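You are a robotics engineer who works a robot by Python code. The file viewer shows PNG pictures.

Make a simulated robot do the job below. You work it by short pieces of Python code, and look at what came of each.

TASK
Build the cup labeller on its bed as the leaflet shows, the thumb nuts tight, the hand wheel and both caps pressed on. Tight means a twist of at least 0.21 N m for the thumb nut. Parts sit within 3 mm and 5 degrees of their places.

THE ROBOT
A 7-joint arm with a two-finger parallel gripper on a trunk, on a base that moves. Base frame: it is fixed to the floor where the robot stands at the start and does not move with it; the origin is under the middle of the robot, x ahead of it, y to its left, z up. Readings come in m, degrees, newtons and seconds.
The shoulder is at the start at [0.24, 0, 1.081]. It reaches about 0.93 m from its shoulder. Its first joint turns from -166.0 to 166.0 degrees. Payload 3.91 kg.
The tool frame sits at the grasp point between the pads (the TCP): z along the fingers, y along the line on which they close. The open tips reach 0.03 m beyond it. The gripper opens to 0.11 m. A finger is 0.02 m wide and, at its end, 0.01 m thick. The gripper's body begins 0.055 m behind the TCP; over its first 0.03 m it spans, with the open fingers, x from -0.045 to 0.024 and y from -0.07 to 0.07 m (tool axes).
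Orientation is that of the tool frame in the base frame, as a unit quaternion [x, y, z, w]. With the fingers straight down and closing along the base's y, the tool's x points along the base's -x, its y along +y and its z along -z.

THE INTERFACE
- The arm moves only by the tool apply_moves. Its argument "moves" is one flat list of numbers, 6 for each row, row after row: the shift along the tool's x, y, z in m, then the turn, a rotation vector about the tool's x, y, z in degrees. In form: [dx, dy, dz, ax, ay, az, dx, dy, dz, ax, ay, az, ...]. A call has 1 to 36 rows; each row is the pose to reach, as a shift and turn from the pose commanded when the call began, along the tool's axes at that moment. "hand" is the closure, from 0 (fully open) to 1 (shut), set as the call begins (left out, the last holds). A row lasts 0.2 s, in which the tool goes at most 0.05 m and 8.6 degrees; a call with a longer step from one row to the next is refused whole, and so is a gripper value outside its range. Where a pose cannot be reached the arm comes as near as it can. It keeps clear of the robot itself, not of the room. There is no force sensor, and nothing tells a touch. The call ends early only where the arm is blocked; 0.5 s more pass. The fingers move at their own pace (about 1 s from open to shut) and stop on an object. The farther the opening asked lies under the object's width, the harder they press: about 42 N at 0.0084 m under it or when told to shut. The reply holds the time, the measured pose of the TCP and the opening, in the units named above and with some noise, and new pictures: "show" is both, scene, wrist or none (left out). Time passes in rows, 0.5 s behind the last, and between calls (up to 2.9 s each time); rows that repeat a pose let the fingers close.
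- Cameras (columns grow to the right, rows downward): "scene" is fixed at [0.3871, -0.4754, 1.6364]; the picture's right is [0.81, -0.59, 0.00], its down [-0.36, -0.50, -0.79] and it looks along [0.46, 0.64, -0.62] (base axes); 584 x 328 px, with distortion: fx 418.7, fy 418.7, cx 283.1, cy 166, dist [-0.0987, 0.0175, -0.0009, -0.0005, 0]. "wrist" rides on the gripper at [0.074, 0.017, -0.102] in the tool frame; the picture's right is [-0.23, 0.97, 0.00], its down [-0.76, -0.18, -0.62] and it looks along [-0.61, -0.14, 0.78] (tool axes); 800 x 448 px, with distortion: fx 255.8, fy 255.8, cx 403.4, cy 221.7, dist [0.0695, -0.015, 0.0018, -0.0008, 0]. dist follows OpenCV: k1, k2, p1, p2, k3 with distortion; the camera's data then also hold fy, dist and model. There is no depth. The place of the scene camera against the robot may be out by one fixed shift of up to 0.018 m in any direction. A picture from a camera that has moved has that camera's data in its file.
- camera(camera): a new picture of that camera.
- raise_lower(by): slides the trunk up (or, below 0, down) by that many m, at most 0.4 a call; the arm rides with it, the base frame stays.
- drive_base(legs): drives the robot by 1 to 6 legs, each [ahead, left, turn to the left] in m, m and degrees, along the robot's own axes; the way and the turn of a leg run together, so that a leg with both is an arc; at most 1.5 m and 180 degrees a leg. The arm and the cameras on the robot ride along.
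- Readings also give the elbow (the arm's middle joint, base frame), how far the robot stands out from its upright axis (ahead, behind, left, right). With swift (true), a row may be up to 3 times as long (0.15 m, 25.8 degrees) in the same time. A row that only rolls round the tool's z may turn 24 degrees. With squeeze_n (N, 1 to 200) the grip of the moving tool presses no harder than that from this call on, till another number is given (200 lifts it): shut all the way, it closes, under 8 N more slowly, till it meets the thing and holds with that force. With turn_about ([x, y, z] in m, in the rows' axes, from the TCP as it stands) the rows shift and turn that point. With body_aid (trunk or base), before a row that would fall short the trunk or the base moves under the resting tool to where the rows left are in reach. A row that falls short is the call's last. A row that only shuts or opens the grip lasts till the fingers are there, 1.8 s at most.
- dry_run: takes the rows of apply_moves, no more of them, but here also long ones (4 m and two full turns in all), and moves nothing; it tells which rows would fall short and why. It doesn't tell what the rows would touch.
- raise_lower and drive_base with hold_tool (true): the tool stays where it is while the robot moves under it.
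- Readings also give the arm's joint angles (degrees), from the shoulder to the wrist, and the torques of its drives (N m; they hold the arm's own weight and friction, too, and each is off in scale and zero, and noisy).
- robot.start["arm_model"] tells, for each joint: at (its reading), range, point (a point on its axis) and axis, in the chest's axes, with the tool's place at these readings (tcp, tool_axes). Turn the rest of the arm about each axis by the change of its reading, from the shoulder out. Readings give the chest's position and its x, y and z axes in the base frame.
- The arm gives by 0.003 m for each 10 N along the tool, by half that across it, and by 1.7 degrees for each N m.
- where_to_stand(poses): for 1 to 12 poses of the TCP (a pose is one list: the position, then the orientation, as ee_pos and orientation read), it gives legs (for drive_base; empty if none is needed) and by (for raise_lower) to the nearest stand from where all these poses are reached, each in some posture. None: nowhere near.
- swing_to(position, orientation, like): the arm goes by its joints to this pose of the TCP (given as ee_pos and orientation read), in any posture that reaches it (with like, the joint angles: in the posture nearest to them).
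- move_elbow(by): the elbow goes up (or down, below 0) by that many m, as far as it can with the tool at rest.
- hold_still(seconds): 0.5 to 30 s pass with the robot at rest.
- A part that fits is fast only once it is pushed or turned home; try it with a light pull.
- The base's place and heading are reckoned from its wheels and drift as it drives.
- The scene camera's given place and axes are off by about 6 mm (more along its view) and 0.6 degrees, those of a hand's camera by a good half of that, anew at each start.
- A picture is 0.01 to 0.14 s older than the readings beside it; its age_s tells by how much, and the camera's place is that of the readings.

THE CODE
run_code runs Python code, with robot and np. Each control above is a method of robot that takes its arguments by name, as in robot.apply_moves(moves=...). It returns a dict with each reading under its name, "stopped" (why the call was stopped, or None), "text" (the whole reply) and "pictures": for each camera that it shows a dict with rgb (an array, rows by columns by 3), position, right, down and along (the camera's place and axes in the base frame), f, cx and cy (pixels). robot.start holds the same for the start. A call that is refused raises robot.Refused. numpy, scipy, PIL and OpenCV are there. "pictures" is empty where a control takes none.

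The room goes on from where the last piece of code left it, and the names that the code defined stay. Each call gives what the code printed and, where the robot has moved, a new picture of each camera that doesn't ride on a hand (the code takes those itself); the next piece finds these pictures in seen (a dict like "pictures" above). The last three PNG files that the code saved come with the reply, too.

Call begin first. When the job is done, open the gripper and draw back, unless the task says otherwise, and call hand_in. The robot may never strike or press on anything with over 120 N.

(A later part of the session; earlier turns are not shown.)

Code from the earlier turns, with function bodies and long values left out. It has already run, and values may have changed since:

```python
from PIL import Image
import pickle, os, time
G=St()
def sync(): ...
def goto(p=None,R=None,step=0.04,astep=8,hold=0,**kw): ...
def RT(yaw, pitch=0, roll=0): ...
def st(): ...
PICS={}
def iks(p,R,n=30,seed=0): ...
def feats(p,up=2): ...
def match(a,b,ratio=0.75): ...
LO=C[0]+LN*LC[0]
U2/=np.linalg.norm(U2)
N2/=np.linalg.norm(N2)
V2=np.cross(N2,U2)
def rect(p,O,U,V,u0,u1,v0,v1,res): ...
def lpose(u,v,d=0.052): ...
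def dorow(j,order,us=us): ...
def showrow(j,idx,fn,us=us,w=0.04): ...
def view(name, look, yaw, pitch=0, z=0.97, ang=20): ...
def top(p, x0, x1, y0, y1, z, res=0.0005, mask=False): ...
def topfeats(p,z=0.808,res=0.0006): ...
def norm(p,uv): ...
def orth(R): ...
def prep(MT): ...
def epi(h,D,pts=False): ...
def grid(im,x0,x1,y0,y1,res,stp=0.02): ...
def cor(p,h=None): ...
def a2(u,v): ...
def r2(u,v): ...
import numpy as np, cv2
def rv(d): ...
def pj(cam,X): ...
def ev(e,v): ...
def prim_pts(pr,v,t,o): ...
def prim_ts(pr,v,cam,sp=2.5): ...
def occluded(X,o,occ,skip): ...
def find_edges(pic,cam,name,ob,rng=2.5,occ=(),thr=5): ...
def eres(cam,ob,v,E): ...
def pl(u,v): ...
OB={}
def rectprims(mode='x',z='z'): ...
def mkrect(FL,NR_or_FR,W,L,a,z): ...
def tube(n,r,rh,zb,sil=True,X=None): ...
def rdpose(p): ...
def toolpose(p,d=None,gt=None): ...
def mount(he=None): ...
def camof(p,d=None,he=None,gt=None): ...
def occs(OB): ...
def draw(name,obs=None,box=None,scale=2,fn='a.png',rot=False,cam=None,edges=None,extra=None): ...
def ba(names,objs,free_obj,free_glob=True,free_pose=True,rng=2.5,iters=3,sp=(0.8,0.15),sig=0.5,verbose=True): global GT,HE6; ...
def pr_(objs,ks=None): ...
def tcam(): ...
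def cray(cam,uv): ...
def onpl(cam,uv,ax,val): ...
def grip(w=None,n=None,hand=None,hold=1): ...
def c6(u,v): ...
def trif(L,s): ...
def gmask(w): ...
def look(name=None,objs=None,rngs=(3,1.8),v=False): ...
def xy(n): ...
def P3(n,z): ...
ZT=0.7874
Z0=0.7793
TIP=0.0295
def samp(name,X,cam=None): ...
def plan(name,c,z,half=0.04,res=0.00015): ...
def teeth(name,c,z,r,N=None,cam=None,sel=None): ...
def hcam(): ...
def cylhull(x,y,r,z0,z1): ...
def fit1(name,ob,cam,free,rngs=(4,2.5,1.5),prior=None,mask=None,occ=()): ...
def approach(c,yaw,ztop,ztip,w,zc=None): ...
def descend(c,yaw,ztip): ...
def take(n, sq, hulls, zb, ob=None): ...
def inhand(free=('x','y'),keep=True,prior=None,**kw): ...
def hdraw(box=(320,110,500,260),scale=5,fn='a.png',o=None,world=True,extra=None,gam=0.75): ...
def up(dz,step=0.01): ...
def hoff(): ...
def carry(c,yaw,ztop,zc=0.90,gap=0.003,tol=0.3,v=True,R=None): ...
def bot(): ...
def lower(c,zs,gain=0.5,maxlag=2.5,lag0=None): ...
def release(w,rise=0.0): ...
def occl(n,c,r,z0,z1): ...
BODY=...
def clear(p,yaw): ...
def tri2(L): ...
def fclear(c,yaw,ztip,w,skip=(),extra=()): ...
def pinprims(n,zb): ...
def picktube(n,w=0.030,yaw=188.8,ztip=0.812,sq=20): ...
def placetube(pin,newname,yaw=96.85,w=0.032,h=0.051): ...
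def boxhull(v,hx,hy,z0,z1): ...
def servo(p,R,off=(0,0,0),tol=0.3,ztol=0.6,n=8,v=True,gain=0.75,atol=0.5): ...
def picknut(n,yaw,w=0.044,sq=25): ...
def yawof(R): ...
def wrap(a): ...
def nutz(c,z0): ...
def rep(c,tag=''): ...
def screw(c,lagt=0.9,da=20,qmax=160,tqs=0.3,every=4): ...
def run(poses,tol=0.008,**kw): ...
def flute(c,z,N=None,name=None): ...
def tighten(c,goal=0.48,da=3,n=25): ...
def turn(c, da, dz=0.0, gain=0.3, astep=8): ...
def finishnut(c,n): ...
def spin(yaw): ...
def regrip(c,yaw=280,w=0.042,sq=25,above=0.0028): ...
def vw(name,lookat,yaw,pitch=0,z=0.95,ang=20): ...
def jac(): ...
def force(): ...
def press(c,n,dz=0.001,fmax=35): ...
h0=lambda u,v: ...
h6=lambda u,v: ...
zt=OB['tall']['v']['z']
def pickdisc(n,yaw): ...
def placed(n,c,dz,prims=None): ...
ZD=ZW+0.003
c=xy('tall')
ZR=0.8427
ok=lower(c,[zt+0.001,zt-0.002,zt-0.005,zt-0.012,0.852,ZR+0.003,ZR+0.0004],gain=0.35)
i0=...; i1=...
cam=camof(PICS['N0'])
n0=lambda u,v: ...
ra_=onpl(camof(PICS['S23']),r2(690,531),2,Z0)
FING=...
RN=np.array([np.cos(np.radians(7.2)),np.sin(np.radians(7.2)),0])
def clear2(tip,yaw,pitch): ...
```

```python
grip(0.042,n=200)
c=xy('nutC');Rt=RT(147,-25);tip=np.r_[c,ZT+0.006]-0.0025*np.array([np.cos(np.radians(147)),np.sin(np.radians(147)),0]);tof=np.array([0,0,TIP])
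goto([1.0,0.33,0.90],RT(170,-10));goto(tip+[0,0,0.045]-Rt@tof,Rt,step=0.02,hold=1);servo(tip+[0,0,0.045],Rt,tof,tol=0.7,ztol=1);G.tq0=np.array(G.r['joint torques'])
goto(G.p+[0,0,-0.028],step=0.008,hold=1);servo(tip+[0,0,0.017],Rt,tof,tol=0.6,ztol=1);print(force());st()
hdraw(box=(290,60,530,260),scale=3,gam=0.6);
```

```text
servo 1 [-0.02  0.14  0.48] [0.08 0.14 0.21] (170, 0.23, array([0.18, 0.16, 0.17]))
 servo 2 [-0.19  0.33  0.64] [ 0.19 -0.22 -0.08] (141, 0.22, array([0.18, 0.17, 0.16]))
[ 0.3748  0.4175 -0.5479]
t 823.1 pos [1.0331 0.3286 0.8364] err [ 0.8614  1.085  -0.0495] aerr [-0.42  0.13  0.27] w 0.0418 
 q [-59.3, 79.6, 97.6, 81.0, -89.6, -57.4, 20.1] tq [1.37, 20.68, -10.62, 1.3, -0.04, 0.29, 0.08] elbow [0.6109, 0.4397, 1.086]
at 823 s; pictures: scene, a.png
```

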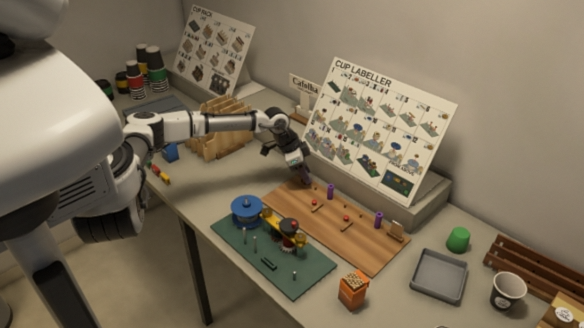

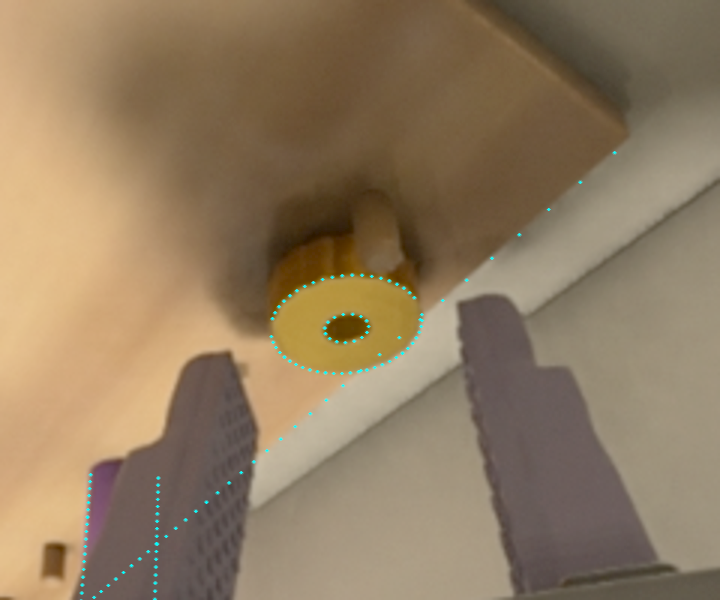

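```python
goto(G.p+[0,0,-0.0155],step=0.005,hold=1);servo(tip+[0,0,0.0003],Rt,tof,tol=0.5,ztol=0.6,n=5);print(force())
o=OB.pop('nutC');off=G.tR.T@(np.r_[c,ZT]-G.tp);grip(hand=1,n=25,hold=2);G.r=robot.hold_still(seconds=0.5);print(G.r['width'],off);look();i0=hdraw(box=(330,100,490,260),scale=3,gam=0.6,fn=None)
assert 0.027<G.r['width']<0.031
goto(G.p+[0,0,0.025],step=0.008,hold=1);look();i1=hdraw(box=(330,100,490,260),scale=3,gam=0.6,fn=None);goto(G.p+[-0.01,0,0.02])
c2=np.array([0.945,0.30]);off[1]=0
goto(np.r_[c2,ZT+0.04]-Rt@off,Rt);goto(np.r_[c2,ZT+0.006]-Rt@off,step=0.01,hold=1);servo(np.r_[c2,ZT+0.003],Rt,off,tol=1.5,ztol=0.7);G.tq0=np.array(G.r['joint torques'])
goto(G.p+[0,0,-0.0028],hold=1);look();print(force(),G.tp+G.tR@off)
grip(0.044);goto(G.p+[0,0,0.05],step=0.015);goto(np.r_[c2,0.87],RT(188,0),hold=1);look()
o['v'].update(x=c2[0],y=c2[1]);print(fit1(G.last,o,camof(PICS[G.last]),('x','y')),o['v']);OB['nutC']=o;i2=hdraw(box=(330,60,490,220),scale=3,gam=0.6,fn=None)
Image.fromarray(np.hstack([i0,i1,i2])).save('a.png')
```

```text
servo 4 [-0.28  0.03  0.01] [-0.23  0.05 -0.04] (134, 0.19, array([0.19, 0.19, 0.15]))
[-0.0091  0.2168  0.073 ]
0.0281 [ 0.0051 -0.0002  0.034 ]
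 servo 1 [-0.64  0.64  0.07] [ 0.02 -0.1  -0.23] (175, 0.23, array([0.08, 0.18, 0.12]))
[ 0.6479 -0.0669 -1.146 ] [0.9461 0.2992 0.7883]
(53, 0.24, array([0.14, 0.14])) {'x': np.float64(0.9455078484862786), 'y': np.float64(0.2996817868587616), 'z': np.float64(0.8015213902954835), 'r': np.float64(0.014936808028023538), 'rh': np.float64(0.004363070605269846)}
at 838 s; pictures: scene, a.png
```

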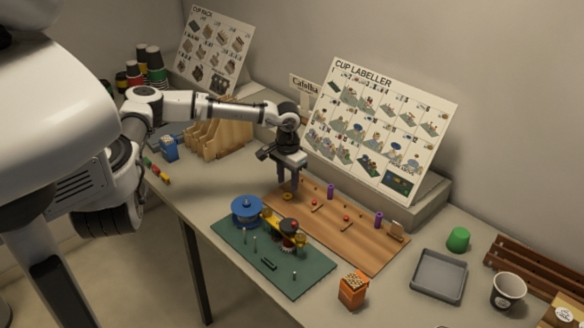

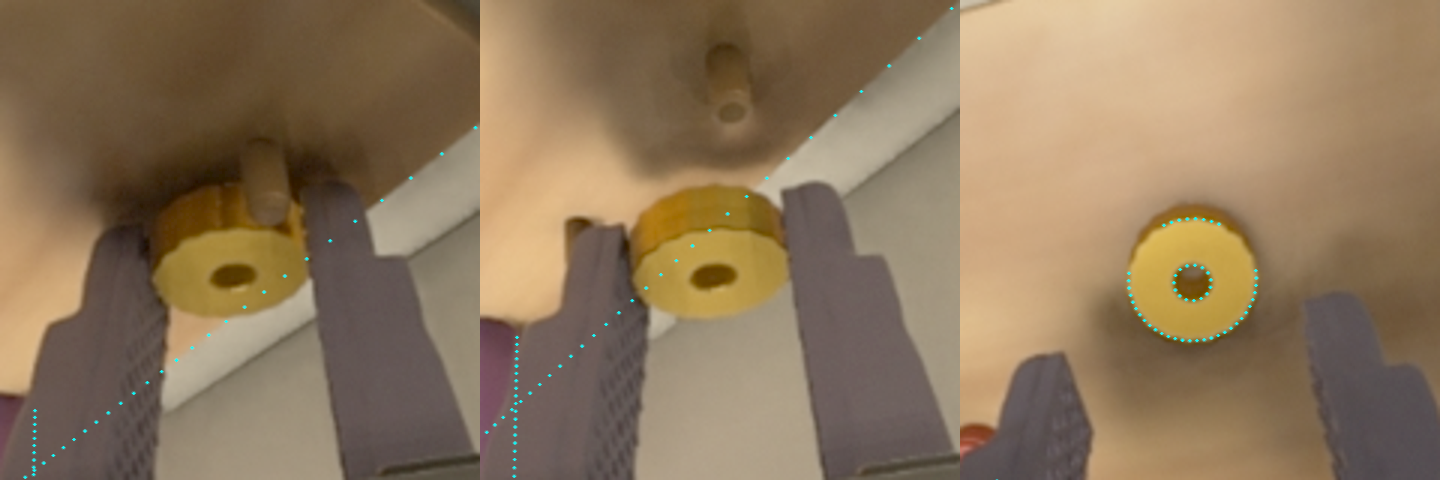

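```python
_ap=approach
def approach(c,yaw,ztop,ztip,w,zc=None):
    _ap(c,yaw,ztop,ztip,w,zc or (G.p[2] if np.linalg.norm(G.p[:2]-c)<0.01 else 0.94))
picknut('nutC',188)
c=xy('tall');zt=OB['tall']['v']['z']
goto([0.9,0.3,0.95],RT(240,0));carry(c,295,zt,zc=0.91);inhand(keep=False);G.free=G.tp-G.p;G.tq0=np.array(G.r['joint torques'])
ok=lower(c,[zt+0.001,zt-0.002,zt-0.005,zt-0.008,zt-0.010,zt-0.0115,zt-0.013],maxlag=2,gain=0.3);rep(c,'set');print(force(),G.r['joint angles'],G.free*1000);hdraw(box=(330,100,490,260),scale=3);
```

```text
clear (43.1, 'cap1') 92
 servo 1 [ 0.05 -0.02  0.23] [ 0.08 -0.06 -0.02] (220, 0.2, array([0.15, 0.11, 0.23]))
 servo 7 [-0.34  0.06  0.01] [ 0.02 -0.08 -0.1 ] (234, 0.24, array([0.15, 0.09, 0.19]))
closed w 0.0292 tool moved [ 0.03 -0.04 -0.05] expected in hand [  0.31  -0.11 -17.87]
 inhand x=0.21 y=0.13 (56, 0.36, array([0.11, 0.15]))
 inhand x=0.26 y=0.15 (56, 0.37, array([0.11, 0.15]))
 inhand x=-0.34 y=0.18 z=-18.93 tx=-9.61 ty=3.60 (56, 0.29, array([ 0.91,  0.22,  1.54, 23.96, 21.52]))
 servo 1 [-0.21  0.1   0.42] [ 0.21 -0.17 -0.13] (255, 0.16, array([0.09, 0.09, 0.16]))
 inhand x=0.84 y=0.17 (55, 0.17, array([0.11, 0.18]))
  z 875.7 lag 0.38 rlag 0.14 e [-0.83  0.64] (257, 0.15) 0.0292 [15.85, -9.8, 0.2]
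  z 872.7 lag 0.33 rlag 0.24 e [-0.41 -0.04] (257, 0.17) 0.0292 [16.05, -10.04, 0.26]
  z 869.7 lag 0.15 rlag -0.16 e [-0.51 -0.08] (256, 0.14) 0.0292 [16.03, -10.56, 0.59]
  z 866.7 lag 0.95 rlag 1.54 e [-0.39 -0.1 ] (258, 0.15) 0.0292 [15.45, -10.14, 0.53]
  z 864.7 lag 0.75 rlag -0.66 e [-0.36 -0.02] (258, 0.16) 0.0292 [15.94, -9.97, 0.54]
  z 863.2 lag 0.08 rlag 0.94 e [-0.02 -0.11] (261, 0.15) 0.029 [15.2, -10.63, 0.63]
  z 861.7 lag 1.58 rlag 2.45 e [-0.02 -0.1 ] (261, 0.14) 0.029 [14.62, -9.68, 0.37]
set yaw 295 ylag 0.16 zb 863.3 nutz 863.2 lag 2.0 e [-0.  -0.1] tq7 0.08 w 0.029
[ 3.3399 -2.4253 -4.1444] [-78.1, 92.9, 101.4, 123.7, -86.4, -78.9, -153.5] [0.0294 1.2865 0.4562]
at 858 s; pictures: scene, a.png
```

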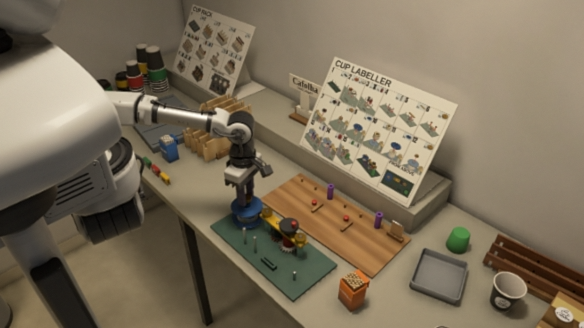

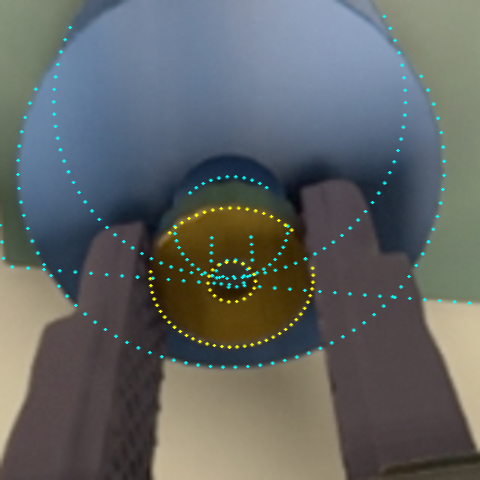

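```python
OB['tall']['prims']=[];OB['disc2']['prims']=[('circ','r','z','far')]
hit=screw(c,da=24,lagt=G.free[2]*1000+1.4,tqs=0.16,every=7)
for k in range(3):
    if hit: break
    regrip(c,yaw=298);hit=screw(c,da=24,lagt=G.free[2]*1000+0.6,tqs=0.16,every=7)
```

```text
yaw 127 ylag 0.13 zb 862.5 nutz 862.3 lag 2.0 e [-1.2  1.9] tq7 0.11 w 0.0286
 yaw 343 ylag -0.04 zb 861.8 nutz 861.5 lag 1.9 e [ 1.9 -0.5] tq7 0.09 w 0.0284
regrip yaw 298 ylag 0.10 zb 862.2 nutz 862.1 lag -0.2 e [-0.   0.2] tq7 0.09 w 0.0291
 yaw 130 ylag 0.03 zb 861.7 nutz 861.1 lag 0.5 e [0.1 0.1] tq7 0.04 w 0.0291
 yaw 346 ylag 0.14 zb 860.9 nutz 860.5 lag 0.4 e [-0.1  0.2] tq7 0.12 w 0.0291
regrip yaw 298 ylag 0.15 zb 861.1 nutz 860.6 lag 0.9 e [-0.1  0.4] tq7 0.09 w 0.0285
 yaw 130 ylag 0.37 zb 860.3 nutz 860.0 lag 1.5 e [ 0.3 -0.2] tq7 0.12 w 0.0285
 yaw 346 ylag 0.00 zb 859.5 nutz 859.8 lag 1.4 e [-0.3  0.3] tq7 0.13 w 0.0285
regrip yaw 298 ylag -0.05 zb 860.1 nutz 860.1 lag 0.1 e [-0.3  0.8] tq7 0.07 w 0.0289
 yaw 130 ylag 0.20 zb 859.2 nutz 859.1 lag 0.8 e [ 0.3 -0.3] tq7 0.12 w 0.0291
 yaw 346 ylag 0.27 zb 858.4 nutz 858.5 lag 0.8 e [-0.7  0.3] tq7 0.11 w 0.0291
at 948 s; pictures: scene
```

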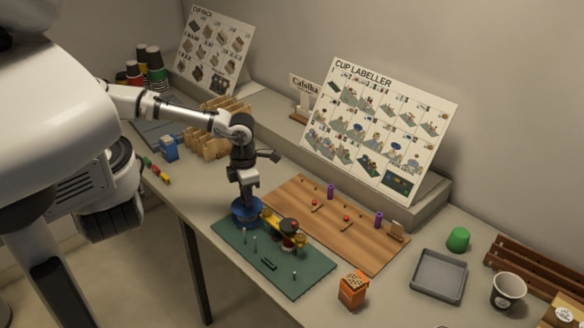

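```python
for k in range(2):
    regrip(c,yaw=298,sq=200);hit=screw(c,da=16,lagt=G.free[2]*1000+0.3,tqs=0.16,every=5)
    if hit: break
print(G.r['joint angles'][6])
```

```text
regrip yaw 298 ylag -0.10 zb 858.8 nutz 858.8 lag 1.1 e [ 0.2 -0.1] tq7 0.09 w 0.0288
 yaw 218 ylag 0.25 zb 858.3 nutz 858.7 lag 1.3 e [ 0.  -0.2] tq7 0.14 w 0.0288
 yaw 138 ylag 0.26 zb 858.3 nutz 858.1 lag 1.6 e [-0.1  0.4] tq7 0.15 w 0.0288
 yaw 90 ylag 0.39 zb 858.1 nutz 857.6 lag 1.6 e [-0.1  0.2] tq7 0.24 w 0.0288
TWIST
51.6
at 970 s; pictures: scene
```

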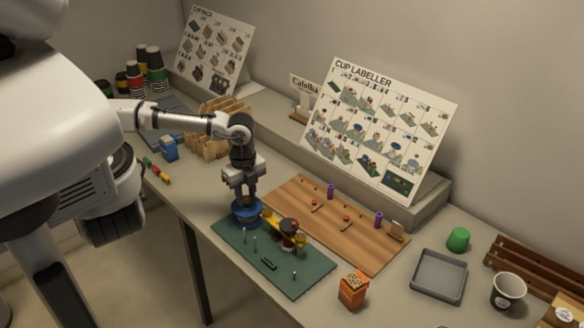

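```python
def tighten(c,goal=0.48,da=3,n=25):
    f0=flute(c,bot()[2]+0.0141,18);tot=0
    for i in range(n):
        if G.r['joint angles'][6]+da>166: return False
        turn(c,da,gain=0);t=G.r['joint torques'][6];f1=flute(c,bot()[2]+0.0141,18);d=np.degrees(np.angle((f1*f0.conj()).sum()))/18;f0=f1;tot+=d
        if i%2 or t>=goal: print(G.line,'nut',round(tot,1))
        if t>=goal: return True
    return False
ok=tighten(c,n=24,goal=0.47,da=5);print(ok,G.r['joint angles'][6])
```

```text
yaw 80 ylag 0.48 zb 858.1 nutz 857.7 lag 1.5 e [-0.   0.3] tq7 0.24 w 0.0288 nut -9.6
 yaw 70 ylag 0.80 zb 858.1 nutz 857.8 lag 1.6 e [-0.   0.3] tq7 0.28 w 0.0288 nut -19.7
 yaw 60 ylag 0.65 zb 858.0 nutz 857.9 lag 1.4 e [0.1 0.4] tq7 0.29 w 0.0288 nut -29.4
 yaw 50 ylag 0.67 zb 857.8 nutz 857.6 lag 1.3 e [0.1 0.3] tq7 0.33 w 0.0288 nut -39.5
 yaw 40 ylag 0.66 zb 857.8 nutz 857.3 lag 1.2 e [0.2 0.2] tq7 0.36 w 0.0288 nut -49.0
 yaw 30 ylag 0.61 zb 857.8 nutz 857.2 lag 1.3 e [0.1 0.1] tq7 0.4 w 0.0288 nut -59.4
 yaw 20 ylag 0.85 zb 857.8 nutz 857.3 lag 1.3 e [0.2 0.1] tq7 0.42 w 0.0288 nut -68.9
 yaw 10 ylag 0.96 zb 857.7 nutz 857.5 lag 1.1 e [0.3 0.1] tq7 0.41 w 0.0288 nut -78.8
 yaw 360 ylag 0.73 zb 857.6 nutz 857.7 lag 1.0 e [0.3 0.1] tq7 0.41 w 0.0292 nut -88.7
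 yaw 350 ylag 0.86 zb 857.5 nutz 857.9 lag 1.0 e [0.1 0. ] tq7 0.45 w 0.0292 nut -97.2
 yaw 340 ylag 0.36 zb 857.5 nutz 857.7 lag 0.9 e [-0.1  0.2] tq7 0.27 w 0.0287 nut -98.5
False 161.2
at 982 s; pictures: scene
```

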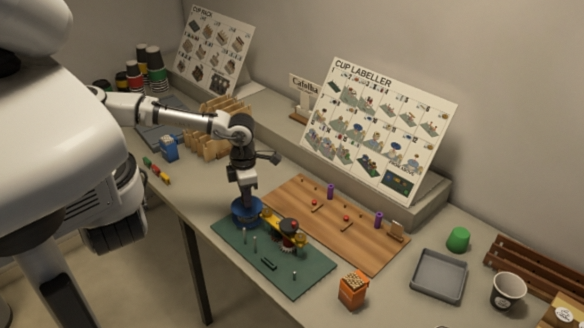

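```python
finishnut(c,'nutC');spin(188);G.r=robot.hold_still(seconds=0.5);sync();goto(R=RT(188,0))
picktube('pu1',w=0.032,ztip=0.813)
v=G.held['ob']['v'];assert abs(v['x'])<0.0012 and abs(v['y'])<0.0006 and 0.017<G.r['width']<0.02
v['y']*=0.6
_c=carry
def carry(c,yaw,ztop,zc=0.91,**kw): return _c(c,yaw,ztop,zc=zc,**kw)
placetube('pinP1','pu1',h=0.050,w=0.034)
Image.fromarray(np.hstack([np.array(Image.open('a.png').resize((550,500))),np.array(Image.open('b.png').resize((705,500)))])).save('b.png');os.remove('a.png')
```

```text
turn on release 0.11150806129048142 idle 0.04
nut top 0.8719739733437094
clear (133.3, 'pu2') 20
 servo 2 [ 0.06  0.06 -0.23] [-0.15 -0.16  0.07] (295, 0.19, array([0.12, 0.1 , 0.09]))
 servo 7 [ 0.42 -0.44  0.18] [-0.14 -0.18  0.08] (323, 0.25, array([0.09, 0.09, 0.07]))
closed w 0.0183 tool moved [ 1.2   0.23 -0.08] expected in hand [-0.36  0.51 -4.79]
 inhand x=0.52 y=0.10 (52, 0.47, array([0.14, 0.17]))
 inhand x=0.97 y=0.08 (54, 0.26, array([0.12, 0.14]))
 inhand x=1.00 y=-0.00 tx=3.91 ty=-3.78 (54, 0.23, array([0.13, 0.18, 5.93, 6.05]))
 servo 7 [ 0.27  0.14 -0.16] [-0.07  0.11  0.21] (291, 0.27, array([0.1 , 0.11, 0.19]))
 inhand x=0.80 y=-0.14 (56, 0.29, array([0.13, 0.15]))
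  z 851.6 lag -0.18 rlag 0.67 e [0.46 0.34] (289, 0.26) 0.0183 [14.0, -8.76, 0.21]
  z 848.6 lag -0.33 rlag 0.27 e [-0.37 -0.67] (288, 0.28) 0.0183 [14.81, -9.14, 0.31]
  z 845.6 lag -0.29 rlag 0.37 e [0.25 0.33] (280, 0.28) 0.0183 [14.05, -8.62, 0.3]
  z 838.6 lag -0.07 rlag 1.77 e [0.4  0.35] (276, 0.31) 0.0183 [14.38, -8.79, 0.51]
  z 826.6 lag -0.38 rlag 0.66 e [ 0.44 -0.58] (264, 0.34) 0.0183 [14.22, -8.56, 0.62]
  z 814.6 lag -0.21 rlag 0.76 e [-0.11 -0.31] (245, 0.35) 0.0183 [14.23, -8.66, 1.01]
  z 802.6 lag -0.54 rlag 0.07 e [0.09 0.46] (209, 0.43) 0.0183 [14.51, -8.58, 1.24]
  z 794.6 lag -0.37 rlag -0.18 e [ 0.29 -0.42] (204, 0.48) 0.0183 [14.05, -8.32, 1.15]
  z 791.1 lag 0.12 rlag 0.62 e [ 0.13 -0.65] (200, 0.53) 0.0183 [14.79, -8.39, 1.38]
at 1021 s; pictures: scene, b.png
```

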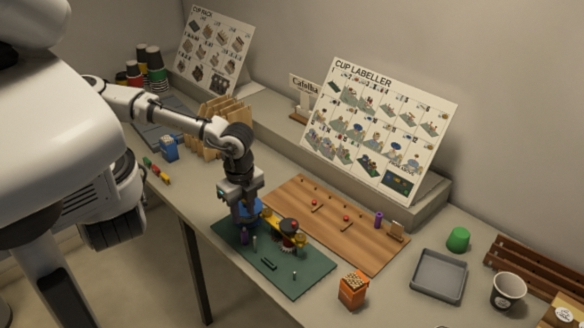

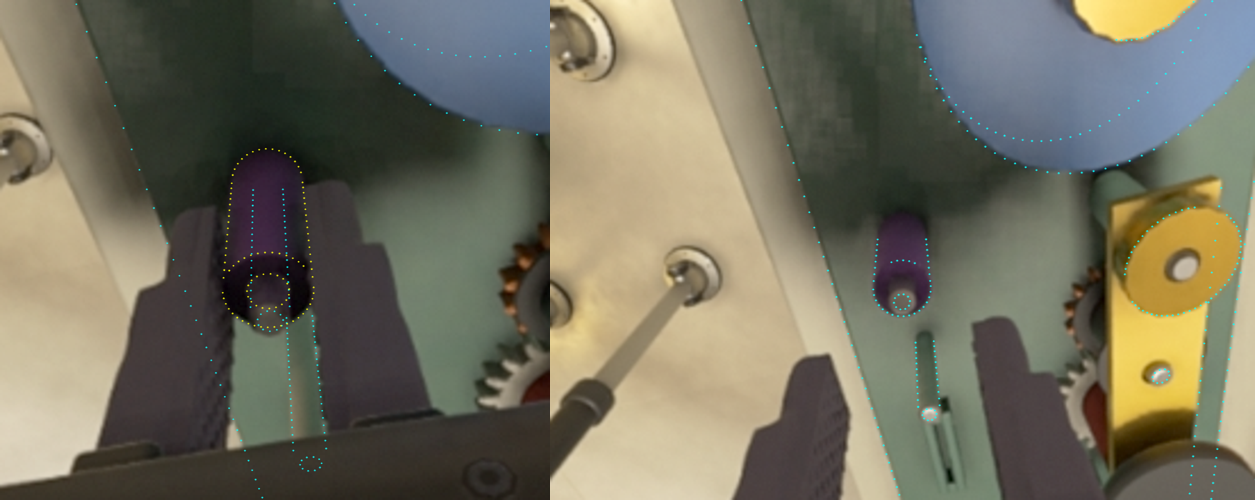

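```python
OB['disc1']['prims']=[]
picktube('pu2',w=0.032,ztip=0.817,yaw=187.5)
v=G.held['ob']['v'];assert abs(v['x'])<0.0014 and abs(v['y'])<0.0006 and 0.017<G.r['width']<0.02
v['y']*=0.6
placetube('pinP2','pu2',h=0.050,w=0.034)
Image.fromarray(np.hstack([np.array(Image.open('a.png').resize((550,500))),np.array(Image.open('b.png').resize((705,500)))])).save('b.png');os.remove('a.png')
```

```text
clear (211.4, 'nutA') 17
 servo 1 [ 0.24  0.31 -0.02] [-0.18  0.1   0.34] (168, 0.17, array([0.18, 0.12, 0.22]))
 servo 7 [-1.14 -0.56 -0.56] [-0.13 -0.07 -0.18] (171, 0.23, array([0.16, 0.1 , 0.17]))
closed w 0.0179 tool moved [-0.38 -0.34  0.45] expected in hand [ 1.19  0.42 -9.73]
 inhand x=1.41 y=0.26 (54, 0.4, array([0.14, 0.16]))
 inhand x=1.49 y=0.21 (48, 0.32, array([0.15, 0.16]))
 inhand x=1.50 y=-0.02 tx=0.67 ty=-7.84 (49, 0.29, array([0.17, 0.19, 6.8 , 6.48]))
Traceback (most recent call last):
  File "code98", line 4, in <module>
    v=G.held['ob']['v'];assert abs(v['x'])<0.0014 and abs(v['y'])<0.0006 and 0.017<G.r['width']<0.02
                               ^^^^^^^^^^^^^^^^^^^^^^^^^^^^^^^^^^^^^^^^^^^^^^^^^^^^^^^^^^^^^^^^^^^^^
AssertionError
at 1035 s; pictures: scene, a.png
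```

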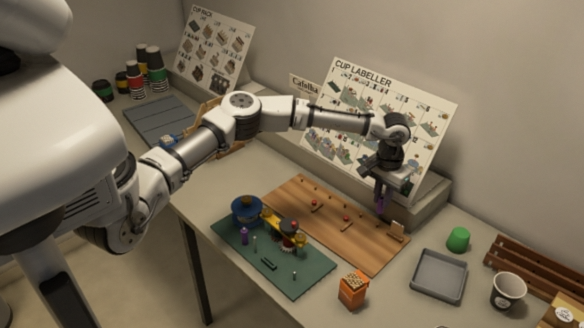

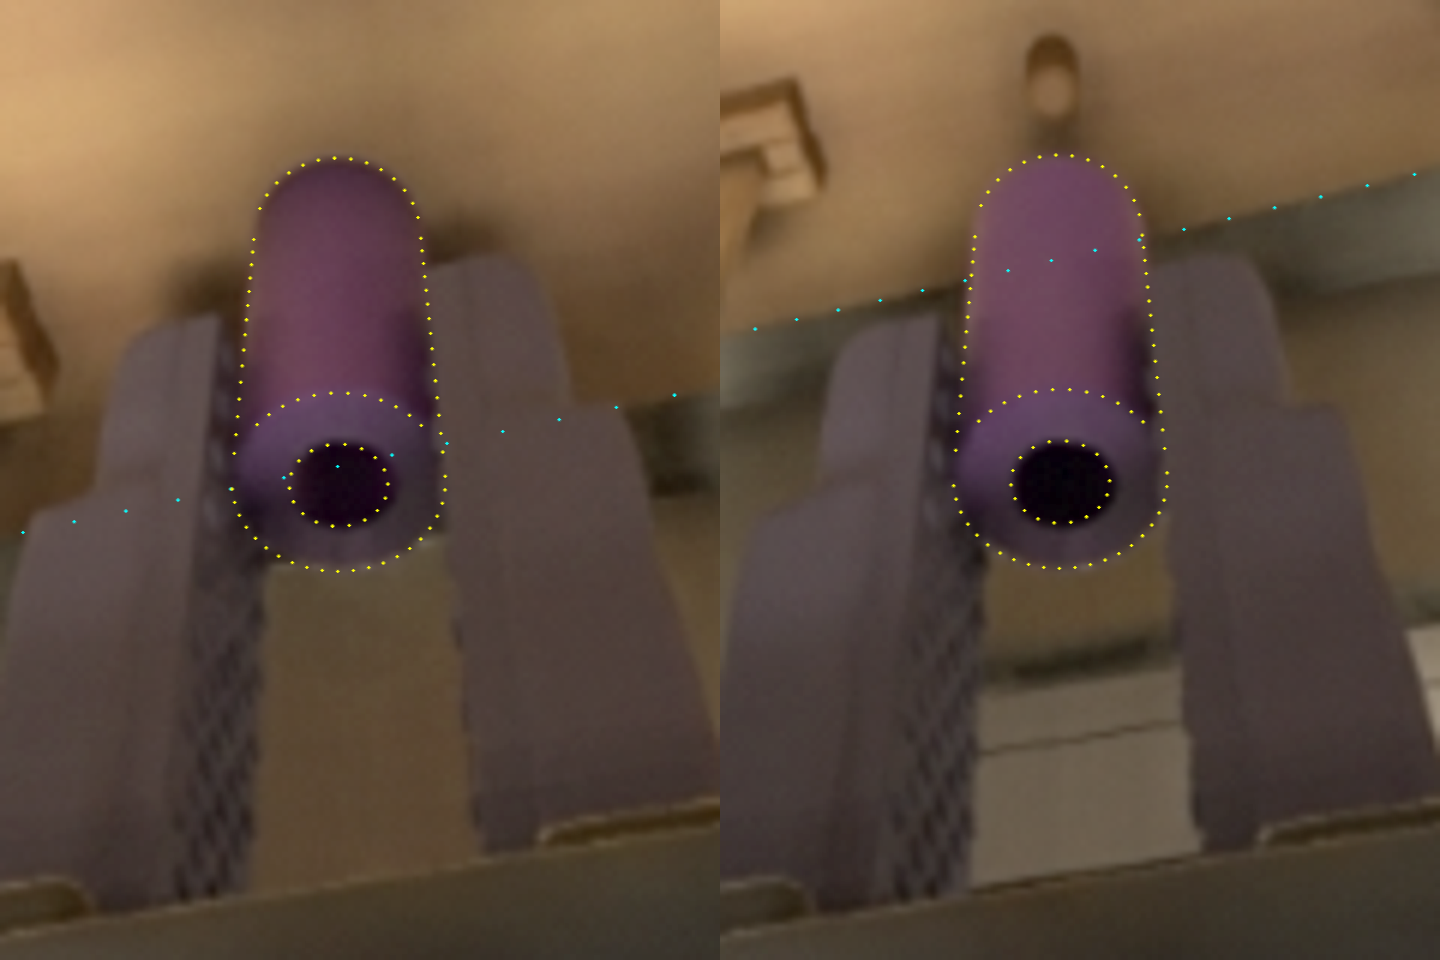

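```python
v.update(x=0.00145,y=0.00015)
placetube('pinP2','pu2',h=0.050,w=0.034)
Image.fromarray(np.hstack([np.array(Image.open('a.png').resize((440,400))),np.array(Image.open('b.png').resize((564,400)))])).save('b.png');os.remove('a.png')
```

```text
servo 7 [-0.44 -0.42 -0.46] [0.23 0.02 0.09] (250, 0.27, array([0.1 , 0.11, 0.16]))
 inhand x=1.40 y=-0.09 (56, 0.4, array([0.14, 0.17]))
  z 851.7 lag -0.31 rlag 0.16 e [-0.    0.35] (253, 0.26) 0.0179 [14.08, -8.64, 0.34]
  z 848.7 lag -0.70 rlag 1.16 e [0.11 0.41] (254, 0.27) 0.0179 [14.21, -8.74, 0.53]
  z 845.7 lag -1.04 rlag -0.54 e [-0.24  0.06] (251, 0.28) 0.0179 [13.99, -8.63, 0.8]
  z 838.7 lag -1.15 rlag 0.76 e [-0.32 -0.  ] (232, 0.29) 0.0179 [13.97, -8.53, 0.7]
  z 826.7 lag -0.50 rlag 0.76 e [0.64 0.09] (216, 0.31) 0.0179 [14.64, -8.8, 0.83]
  z 814.7 lag -0.99 rlag 0.86 e [ 0.6 -0.1] (203, 0.31) 0.0179 [14.11, -8.77, 1.21]
  z 802.7 lag -0.35 rlag 1.16 e [ 0.38 -0.22] (194, 0.45) 0.0179 [13.99, -8.6, 1.31]
  z 794.6 lag -0.50 rlag 1.17 e [-0.09 -0.47] (197, 0.48) 0.0179 [14.24, -8.69, 1.47]
  z 791.1 lag 0.67 rlag 1.57 e [0.64 0.23] (198, 0.51) 0.0179 [13.51, -6.68, 0.62]
at 1053 s; pictures: scene, b.png
```

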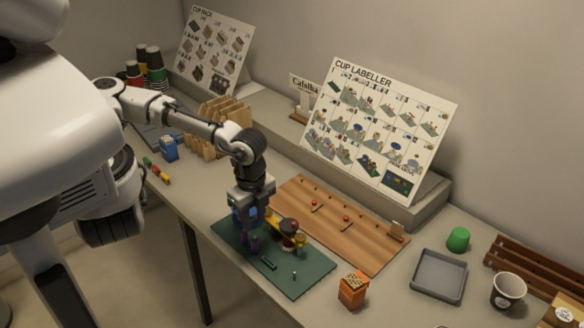

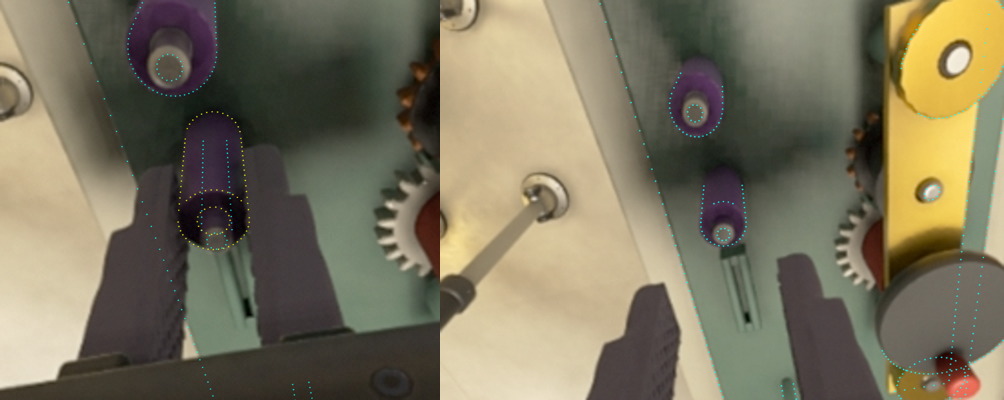

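```python
goto([G.p[0],G.p[1],0.95]);grip(0.11,n=200)
MV=[]
for la,yaw,pt,z in(((0.77,0.17,0.81),97,0,0.94),((0.77,0.13,0.81),30,0,0.94),((0.78,0.14,0.81),150,0,0.94),((0.78,0.14,0.81),200,5,0.94),((0.77,0.12,0.81),265,0,0.94),((0.80,0.25,0.81),200,0,0.945),((1.0,0.18,0.80),188,0,0.93),((1.01,0.16,0.80),120,0,0.93),((1.02,0.13,0.80),250,0,0.93),((1.08,0.01,0.81),188,0,0.92),((1.07,0.01,0.81),235,0,0.92)):
    if pt==0 and la[0]>0.9 and G.p[0]<0.85: goto([0.88,0.2,0.95])
    MV.append(vw(f'M{len(MV)}',la,yaw,pt,z=z,ang=24))
FO=['pu1','pu2','nutA','nutB','nutC','wheel','disc2','bar']
for k in('nutA','nutB','nutC'): OB[k]['fix']=['rh']
OB['bar']['fix']=['rh','L'];OB['disc2']['fix']=['zh','rb','rh']
for k in('pu1','pu2'): OB[k]['fix']=['rh']
for rng in(3,2,1.5): ba(MV,OB,FO,free_glob=False,rng=rng,iters=2,sp=(0.8,0.08))
pr_(OB,FO)
ims=[]
for n,X,hw in(('M3',(0.754,0.12,0.80),40),('M4',(0.754,0.12,0.80),40),('M9',(1.085,0,0.815),40),('M10',(1.085,0,0.815),40),('M6',P3('cap1',0.795),20),('M7',P3('cap1',0.795),20),('M8',P3('cap2',0.795),20),('M1',(0.754,0.12,0.80),40)):
    u=pj(camof(PICS[n]),np.array([X]))[0].astype(int);ims.append(draw(n,{},(u[0]-hw,u[1]-hw,u[0]+hw,u[1]+hw),200/hw,None));print(n,u-hw)
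Image.fromarray((255*(np.vstack([np.hstack(ims[:4]),np.hstack(ims[4:])])/255.)**0.7).astype('u1')).save('a.png')
```

```text
M0 [0.7748 0.2006 0.94  ] (376, 0.22, array([0.11, 0.14, 0.18])) [ 0.4  0.1  0.4  0.1 -0.   0.1]
M1 [0.8    0.1375 0.94  ] (485, 0.27, array([0.11, 0.11, 0.1 ])) [-0.7  0.4 -0.2  0.1 -0.1 -0. ]
M2 [0.7585 0.1622 0.94  ] (339, 0.25, array([0.15, 0.12, 0.15])) [ 0.6 -0.3  0.6 -0.1 -0.  -0.1]
M3 [0.7607 0.1418 0.94  ] (246, 0.2, array([0.18, 0.17, 0.15])) [ 0.7  0.7  0.7  0.  -0.   0. ]
M4 [0.7589 0.0911 0.94  ] (290, 0.17, array([0.15, 0.18, 0.18])) [ 0.1  0.3  0.  -0.1 -0.1 -0. ]
M5 [0.7669 0.2476 0.945 ] (345, 0.16, array([0.16, 0.13, 0.15])) [-0.4  0.4  0.3  0.   0.   0. ]
M6 [0.9694 0.1843 0.93  ] (134, 0.1, array([0.34, 0.33, 0.14])) [-0.5 -0.2 -1.3 -0.   0.  -0. ]
M7 [1.0025 0.19   0.93  ] (312, 0.23, array([0.17, 0.18, 0.18])) [ 0.3  0.3  1.7 -0.1 -0.  -0.1]
M8 [1.0018 0.105  0.93  ] (238, 0.3, array([0.21, 0.18, 0.14])) [ 0.3  0.1  0.2  0.1  0.1 -0. ]
M9 [1.0585 0.0134 0.92  ] (110, 0.13, array([0.3 , 0.24, 0.35])) [-0.6 -0.2 -0.   0.   0.  -0. ]
M10 [ 1.0529 -0.0034  0.92  ] (76, 0.19, array([0.28, 0.79, 0.37])) [-0.5 -0.1  0.6 -0.   0.   0. ]
n 2958 med 0.163
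n 2952 med 0.155
n 2947 med 0.152
pu1 x=745.3±0.12 y=219.4±0.11 z=841.5±0.29 r=9.3±0.07 rh=4.3
pu2 x=749.9±0.10 y=175.9±0.09 z=841.3±0.20 r=9.3±0.05 rh=4.3
nutA x=838.4±0.11 y=99.1±0.14 z=862.0±0.15 r=14.9±0.08 rh=4.5
nutB x=823.1±0.09 y=225.1±0.09 z=862.2±0.14 r=14.8±0.05 rh=4.5
nutC x=800.0±0.11 y=292.8±0.13 z=871.5±0.18 r=14.8±0.04 rh=4.5
wheel x=833.4±0.10 y=141.2±0.10 z=874.5±0.17 r=25.5±0.09
disc2 x=800.0±0.13 y=293.1±0.16 zh=857.7 z=845.7±0.35 r=44.7±0.16 rb=11.5 rh=4.6
bar x=830.0±0.13 y=161.7±0.23 a=116.8±2.42 W=28.3±0.34 L=158.0 z=848.3±0.27 rh=4.5
M3 [346  84]
M4 [380 109]
M9 [355 128]
M10 [345 127]
M6 [441 126]
M7 [394  44]
M8 [377 138]
M1 [369 130]
at 1082 s; pictures: scene, a.png
```

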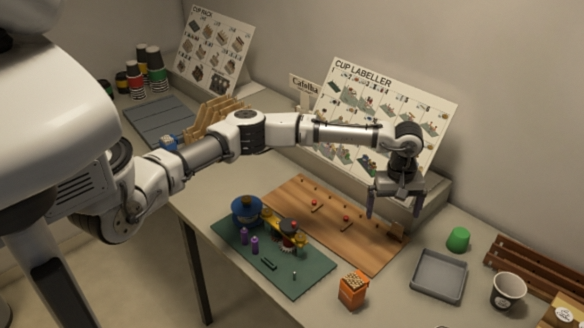

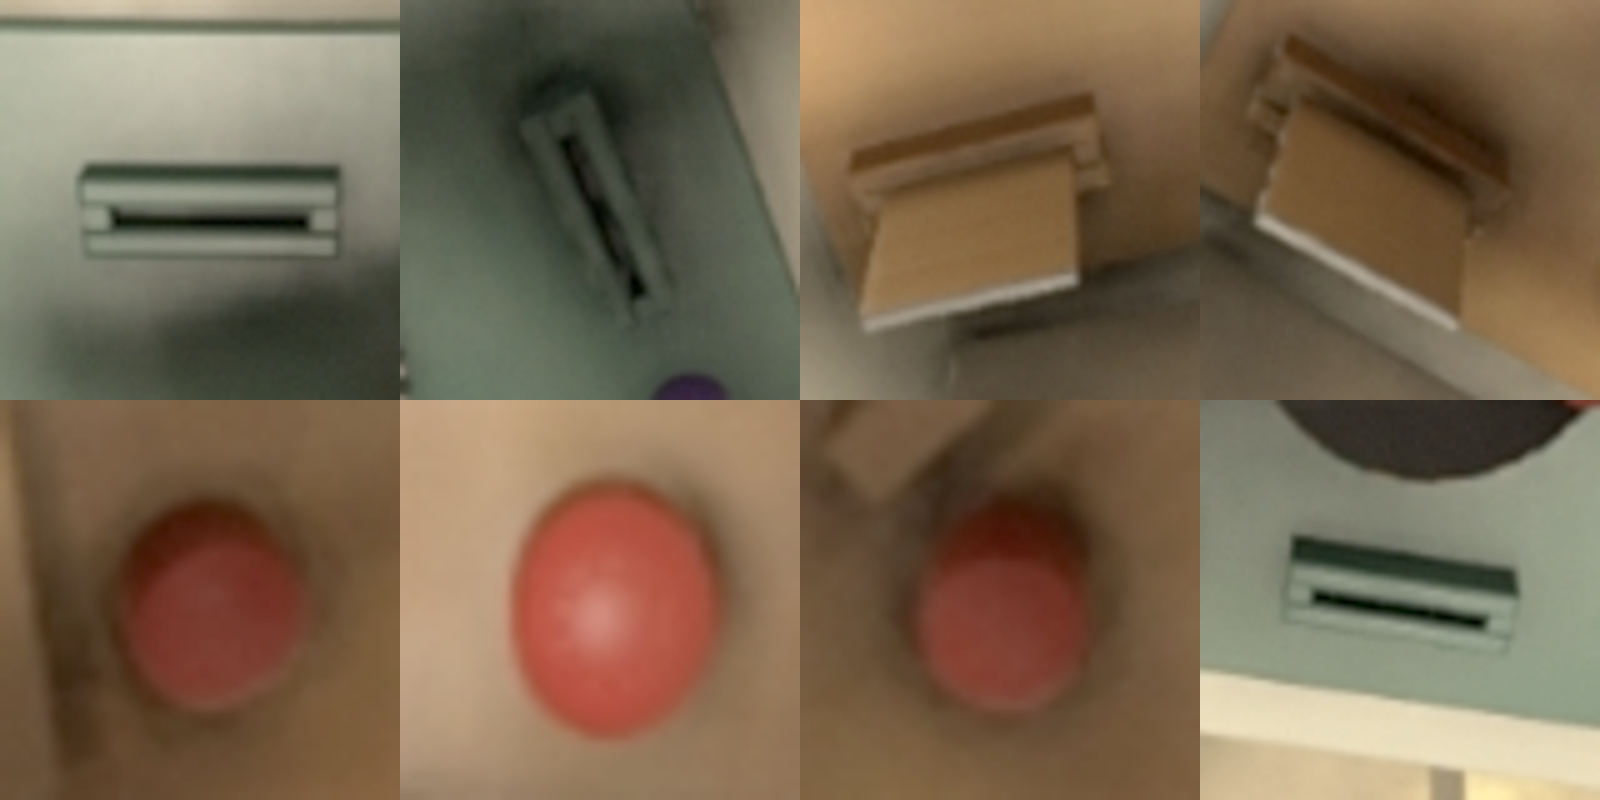

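```python
ZB=0.7912
def pickcap(n):
    o=OB[n];o['w']=1;o['v']['zb']=ZT;o['fix']=['zb'];o['prims']=[('circ','r','z','far')]+[('sil','r',lambda v:v['zb']+.002,'r','z',s) for s in(1,-1)]
    nm=['M6','M7','M8','S11','S12','S8','S15','S4','S0','S21','S22']
    for rng in(2,1.5): ba(nm,{n:o},[n],free_glob=False,free_pose=False,rng=rng,iters=2,verbose=False)
    pr_(OB,[n]);c=xy(n);print(fclear(c,98.8,ZT+.002,0.03,(n,)),clear(P3(n,ZT+.003+TIP),98.8))
    approach(c,98.8,0.803,None,0.030);descend(c,98.8,ZT+0.003)
    take(n,200,[(0.0085,ZT,0.803)],ZT);h=G.held['ob'];h['prims']=[('circ','r','z','far'),('circ','r','zb','near')]
    inhand(keep=False);i0=hdraw(box=(375,150,440,215),scale=6,fn=None);up(0.03);look();inhand();return np.hstack([i0,hdraw(box=(375,150,440,215),scale=6,fn=None)])
goto([0.98,0.1,0.94],RT(160,0))
i0=pickcap('cap1');c=xy('pinP1');zt=OB['pinP1']['v']['z']
carry(c,150,zt,tol=0.3);inhand(keep=False);Image.fromarray(np.hstack([i0,hdraw(box=(375,135,440,200),scale=6,fn=None)])).save('a.png')
```

```text
cap1 x=996.2±0.10 y=233.5±0.12 z=799.6±0.38 r=7.9±0.11 zb=787.4
(5.8, 'rib') 34
 servo 3 [-0.13  0.31  0.09] [ 0.11 -0.09 -0.01] (221, 0.28, array([0.12, 0.21, 0.13]))
 servo 4 [ 0.04 -0.06  0.13] [ 0.07 -0.04 -0.05] (144, 0.32, array([0.11, 0.18, 0.13]))
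closed w 0.0149 tool moved [ 0.04 -0.16  0.12] expected in hand [ -0.05  -0.05 -20.19]
 inhand x=-0.17 y=0.19 (9, 0.11, array([0.26, 0.7 ]))
 inhand x=-0.09 y=0.01 (14, 0.3, array([0.2, 0.4]))
 servo 6 [ 0.   -0.17 -0.04] [-0.11 -0.07 -0.12] (221, 0.19, array([0.14, 0.09, 0.15]))
 inhand x=0.05 y=0.18 (14, 0.27, array([0.19, 0.42]))
at 1104 s; pictures: scene, a.png
```

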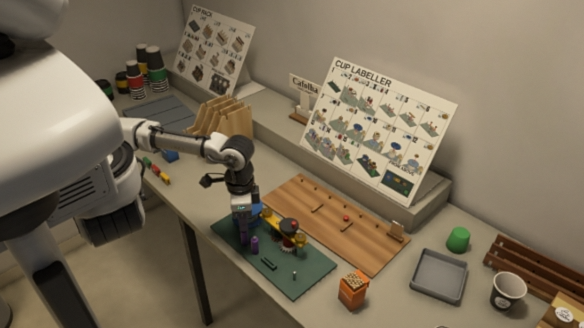

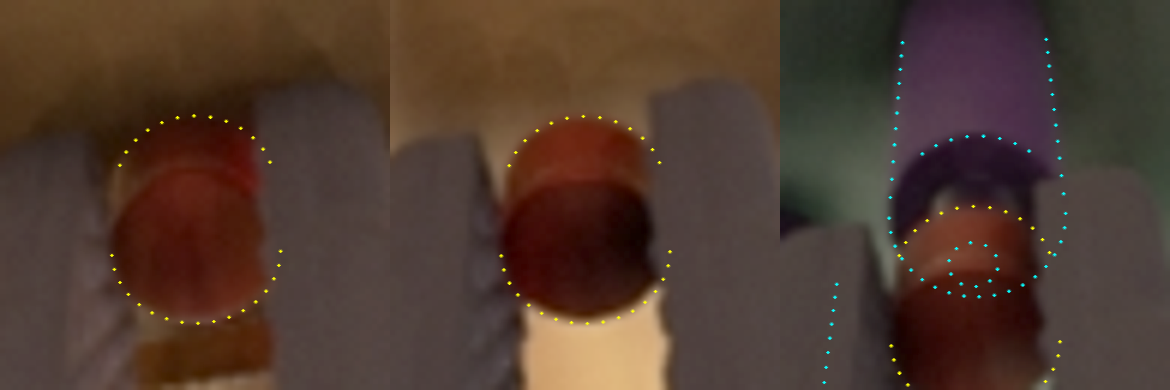

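```python
G.held['ob']['v'].update(x=0.0,y=0.00005);G.free=G.tp-G.p
ok=lower(c,[zt+0.001,zt-0.001,zt-0.003,zt-0.005,zt-0.007,zt-0.0085],maxlag=2,gain=0.3);G.free[2]=G.lag0;print(bot())
```

```text
z 851.6 lag -0.07 rlag 1.37 e [ 0.12 -0.15] (217, 0.22) 0.0149 [13.93, -8.65, 1.47]
  z 849.6 lag 0.36 rlag 2.17 e [-0.42 -0.83] (213, 0.21) 0.0149 [13.8, -8.3, 1.57]
  z 847.6 lag -0.69 rlag 0.47 e [-0.1  -0.49] (205, 0.23) 0.0149 [14.58, -9.05, 1.93]
  z 845.6 lag 0.08 rlag 0.57 e [ 0.12 -0.41] (202, 0.23) 0.0149 [13.78, -8.37, 1.71]
  z 843.6 lag -0.50 rlag 0.47 e [-0.07 -0.36] (202, 0.25) 0.0149 [13.74, -8.61, 1.63]
  z 842.1 lag -0.16 rlag 1.67 e [-0.22 -0.41] (198, 0.24) 0.0149 [14.29, -8.65, 1.93]
[0.7455 0.2192 0.8419]
at 1107 s; pictures: scene
```

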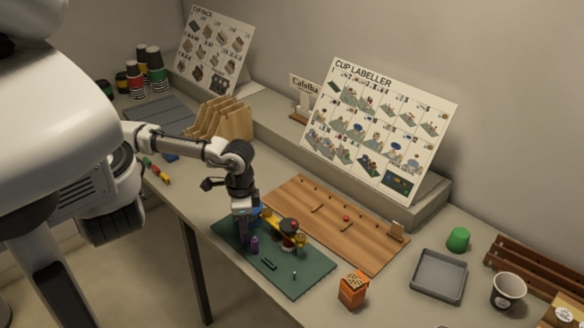

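```python
G.tq0=np.array(G.r['joint torques']);G.free=G.tp-G.p
press(c,9,dz=0.0015,fmax=28)
def pulltest(c):
    lag=G.tp[2]-G.p[2]-G.free[2];goto(G.p+[0,0,lag],step=0.004,hold=1,tol=0.03);press(c,3,dz=-0.001,fmax=6)
pulltest(c);hdraw(box=(375,135,440,215),scale=5);
```

```text
zb 841.48 slip -0.25 lag 1.09 F [ 0.2  0.3 -5.3] e [-0.1 -0.5]
 zb 841.51 slip -0.26 lag 2.62 F [-0.8 -1.4 -8.1] e [ 0.1 -0.4]
 zb 841.53 slip -0.23 lag 4.14 F [-3.3 -0.6 -9.6] e [ 0.2 -0.2]
 zb 841.53 slip -0.26 lag 5.64 F [ -1.3   1.1 -18. ] e [ 0.2 -0.2]
 zb 841.54 slip -0.26 lag 7.16 F [ -1.3  -1.7 -17.8] e [ 0.2 -0.2]
 zb 841.51 slip -0.19 lag 8.62 F [  1.1  -1.  -25. ] e [ 0.1 -0.2]
 zb 841.52 slip -0.20 lag 10.13 F [ -1.3   0.5 -26. ] e [ 0.1 -0.2]
 zb 839.87 slip 1.33 lag 9.99 F [  0.7  -0.7 -27.1] e [-0.1 -0.2]
 zb 839.26 slip 1.90 lag 10.87 F [  0.8  -1.2 -28.8] e [-0.2 -0.2]
 zb 839.83 slip 1.89 lag -0.43 F [-0.5  0.5  3.4] e [-0.1 -0. ]
 zb 839.78 slip 1.89 lag -1.47 F [-0.   0.5  3.9] e [-0.1 -0.1]
 zb 839.90 slip 1.92 lag -2.35 F [2.1 2.  6.1] e [-0.1 -0. ]
at 1114 s; pictures: scene, a.png
```

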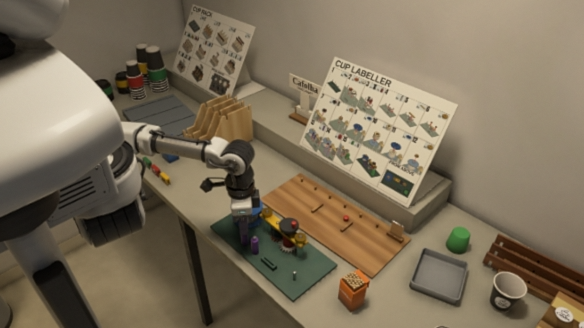

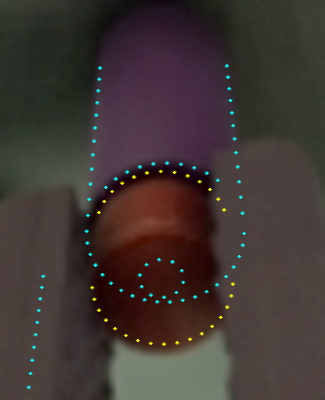

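```python
press(c,1,dz=-0.001,fmax=10)
def capdone(n,c):
    lag=G.tp[2]-G.p[2]-G.free[2];goto(G.p+[0,0,lag],step=0.004,hold=1,tol=0.03);release(0.030);goto(G.p+[0,0,0.06],step=0.02,hold=1)
    o=G.gone;dz=0.8415-ZT;o['v'].update(x=c[0],y=c[1],z=o['v']['z']+dz,zb=0.8415);o['prims']=[('circ','r','z','far')];o['occ']=lambda v:(v['x'],v['y'],v['r'],v['zb'],v['z']);OB[n]=o
OB['pinP1']['prims']=[];capdone('cap1',c)
i0=pickcap('cap2');c=xy('pinP2');zt=OB['pinP2']['v']['z']
G.held['ob']['v']['y']=0.00005
carry(c,130,zt,tol=0.3);inhand(keep=False);Image.fromarray(np.hstack([i0,hdraw(box=(375,135,440,200),scale=6,fn=None)])).save('a.png')
```

```text
zb 843.55 slip 1.94 lag 0.29 F [-0.4  0.2  0.7] e [ 0.  -0.3]
cap2 x=1026.8±0.18 y=127.0±0.15 z=799.4±0.66 r=7.9±0.18 zb=787.4
(6.1, 'rib') 18
 servo 7 [-0.16 -0.36  0.23] [ 0.03 -0.   -0.08] (153, 0.29, array([0.13, 0.2 , 0.16]))
 servo 7 [ 0.11  0.47 -0.12] [ 0.04  0.08 -0.12] (134, 0.21, array([0.11, 0.19, 0.14]))
closed w 0.0147 tool moved [-0.08 -0.49  0.02] expected in hand [  0.47  -0.15 -20.61]
 inhand x=0.39 y=0.30 (11, 0.13, array([0.26, 0.68]))
 inhand x=0.83 y=0.17 (14, 0.14, array([0.21, 0.55]))
 servo 7 [-0.54 -0.27 -0.45] [-0.1  -0.14  0.19] (265, 0.25, array([0.09, 0.09, 0.14]))
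 inhand x=0.86 y=0.18 (14, 0.06, array([0.17, 0.38]))
at 1139 s; pictures: scene, a.png
```

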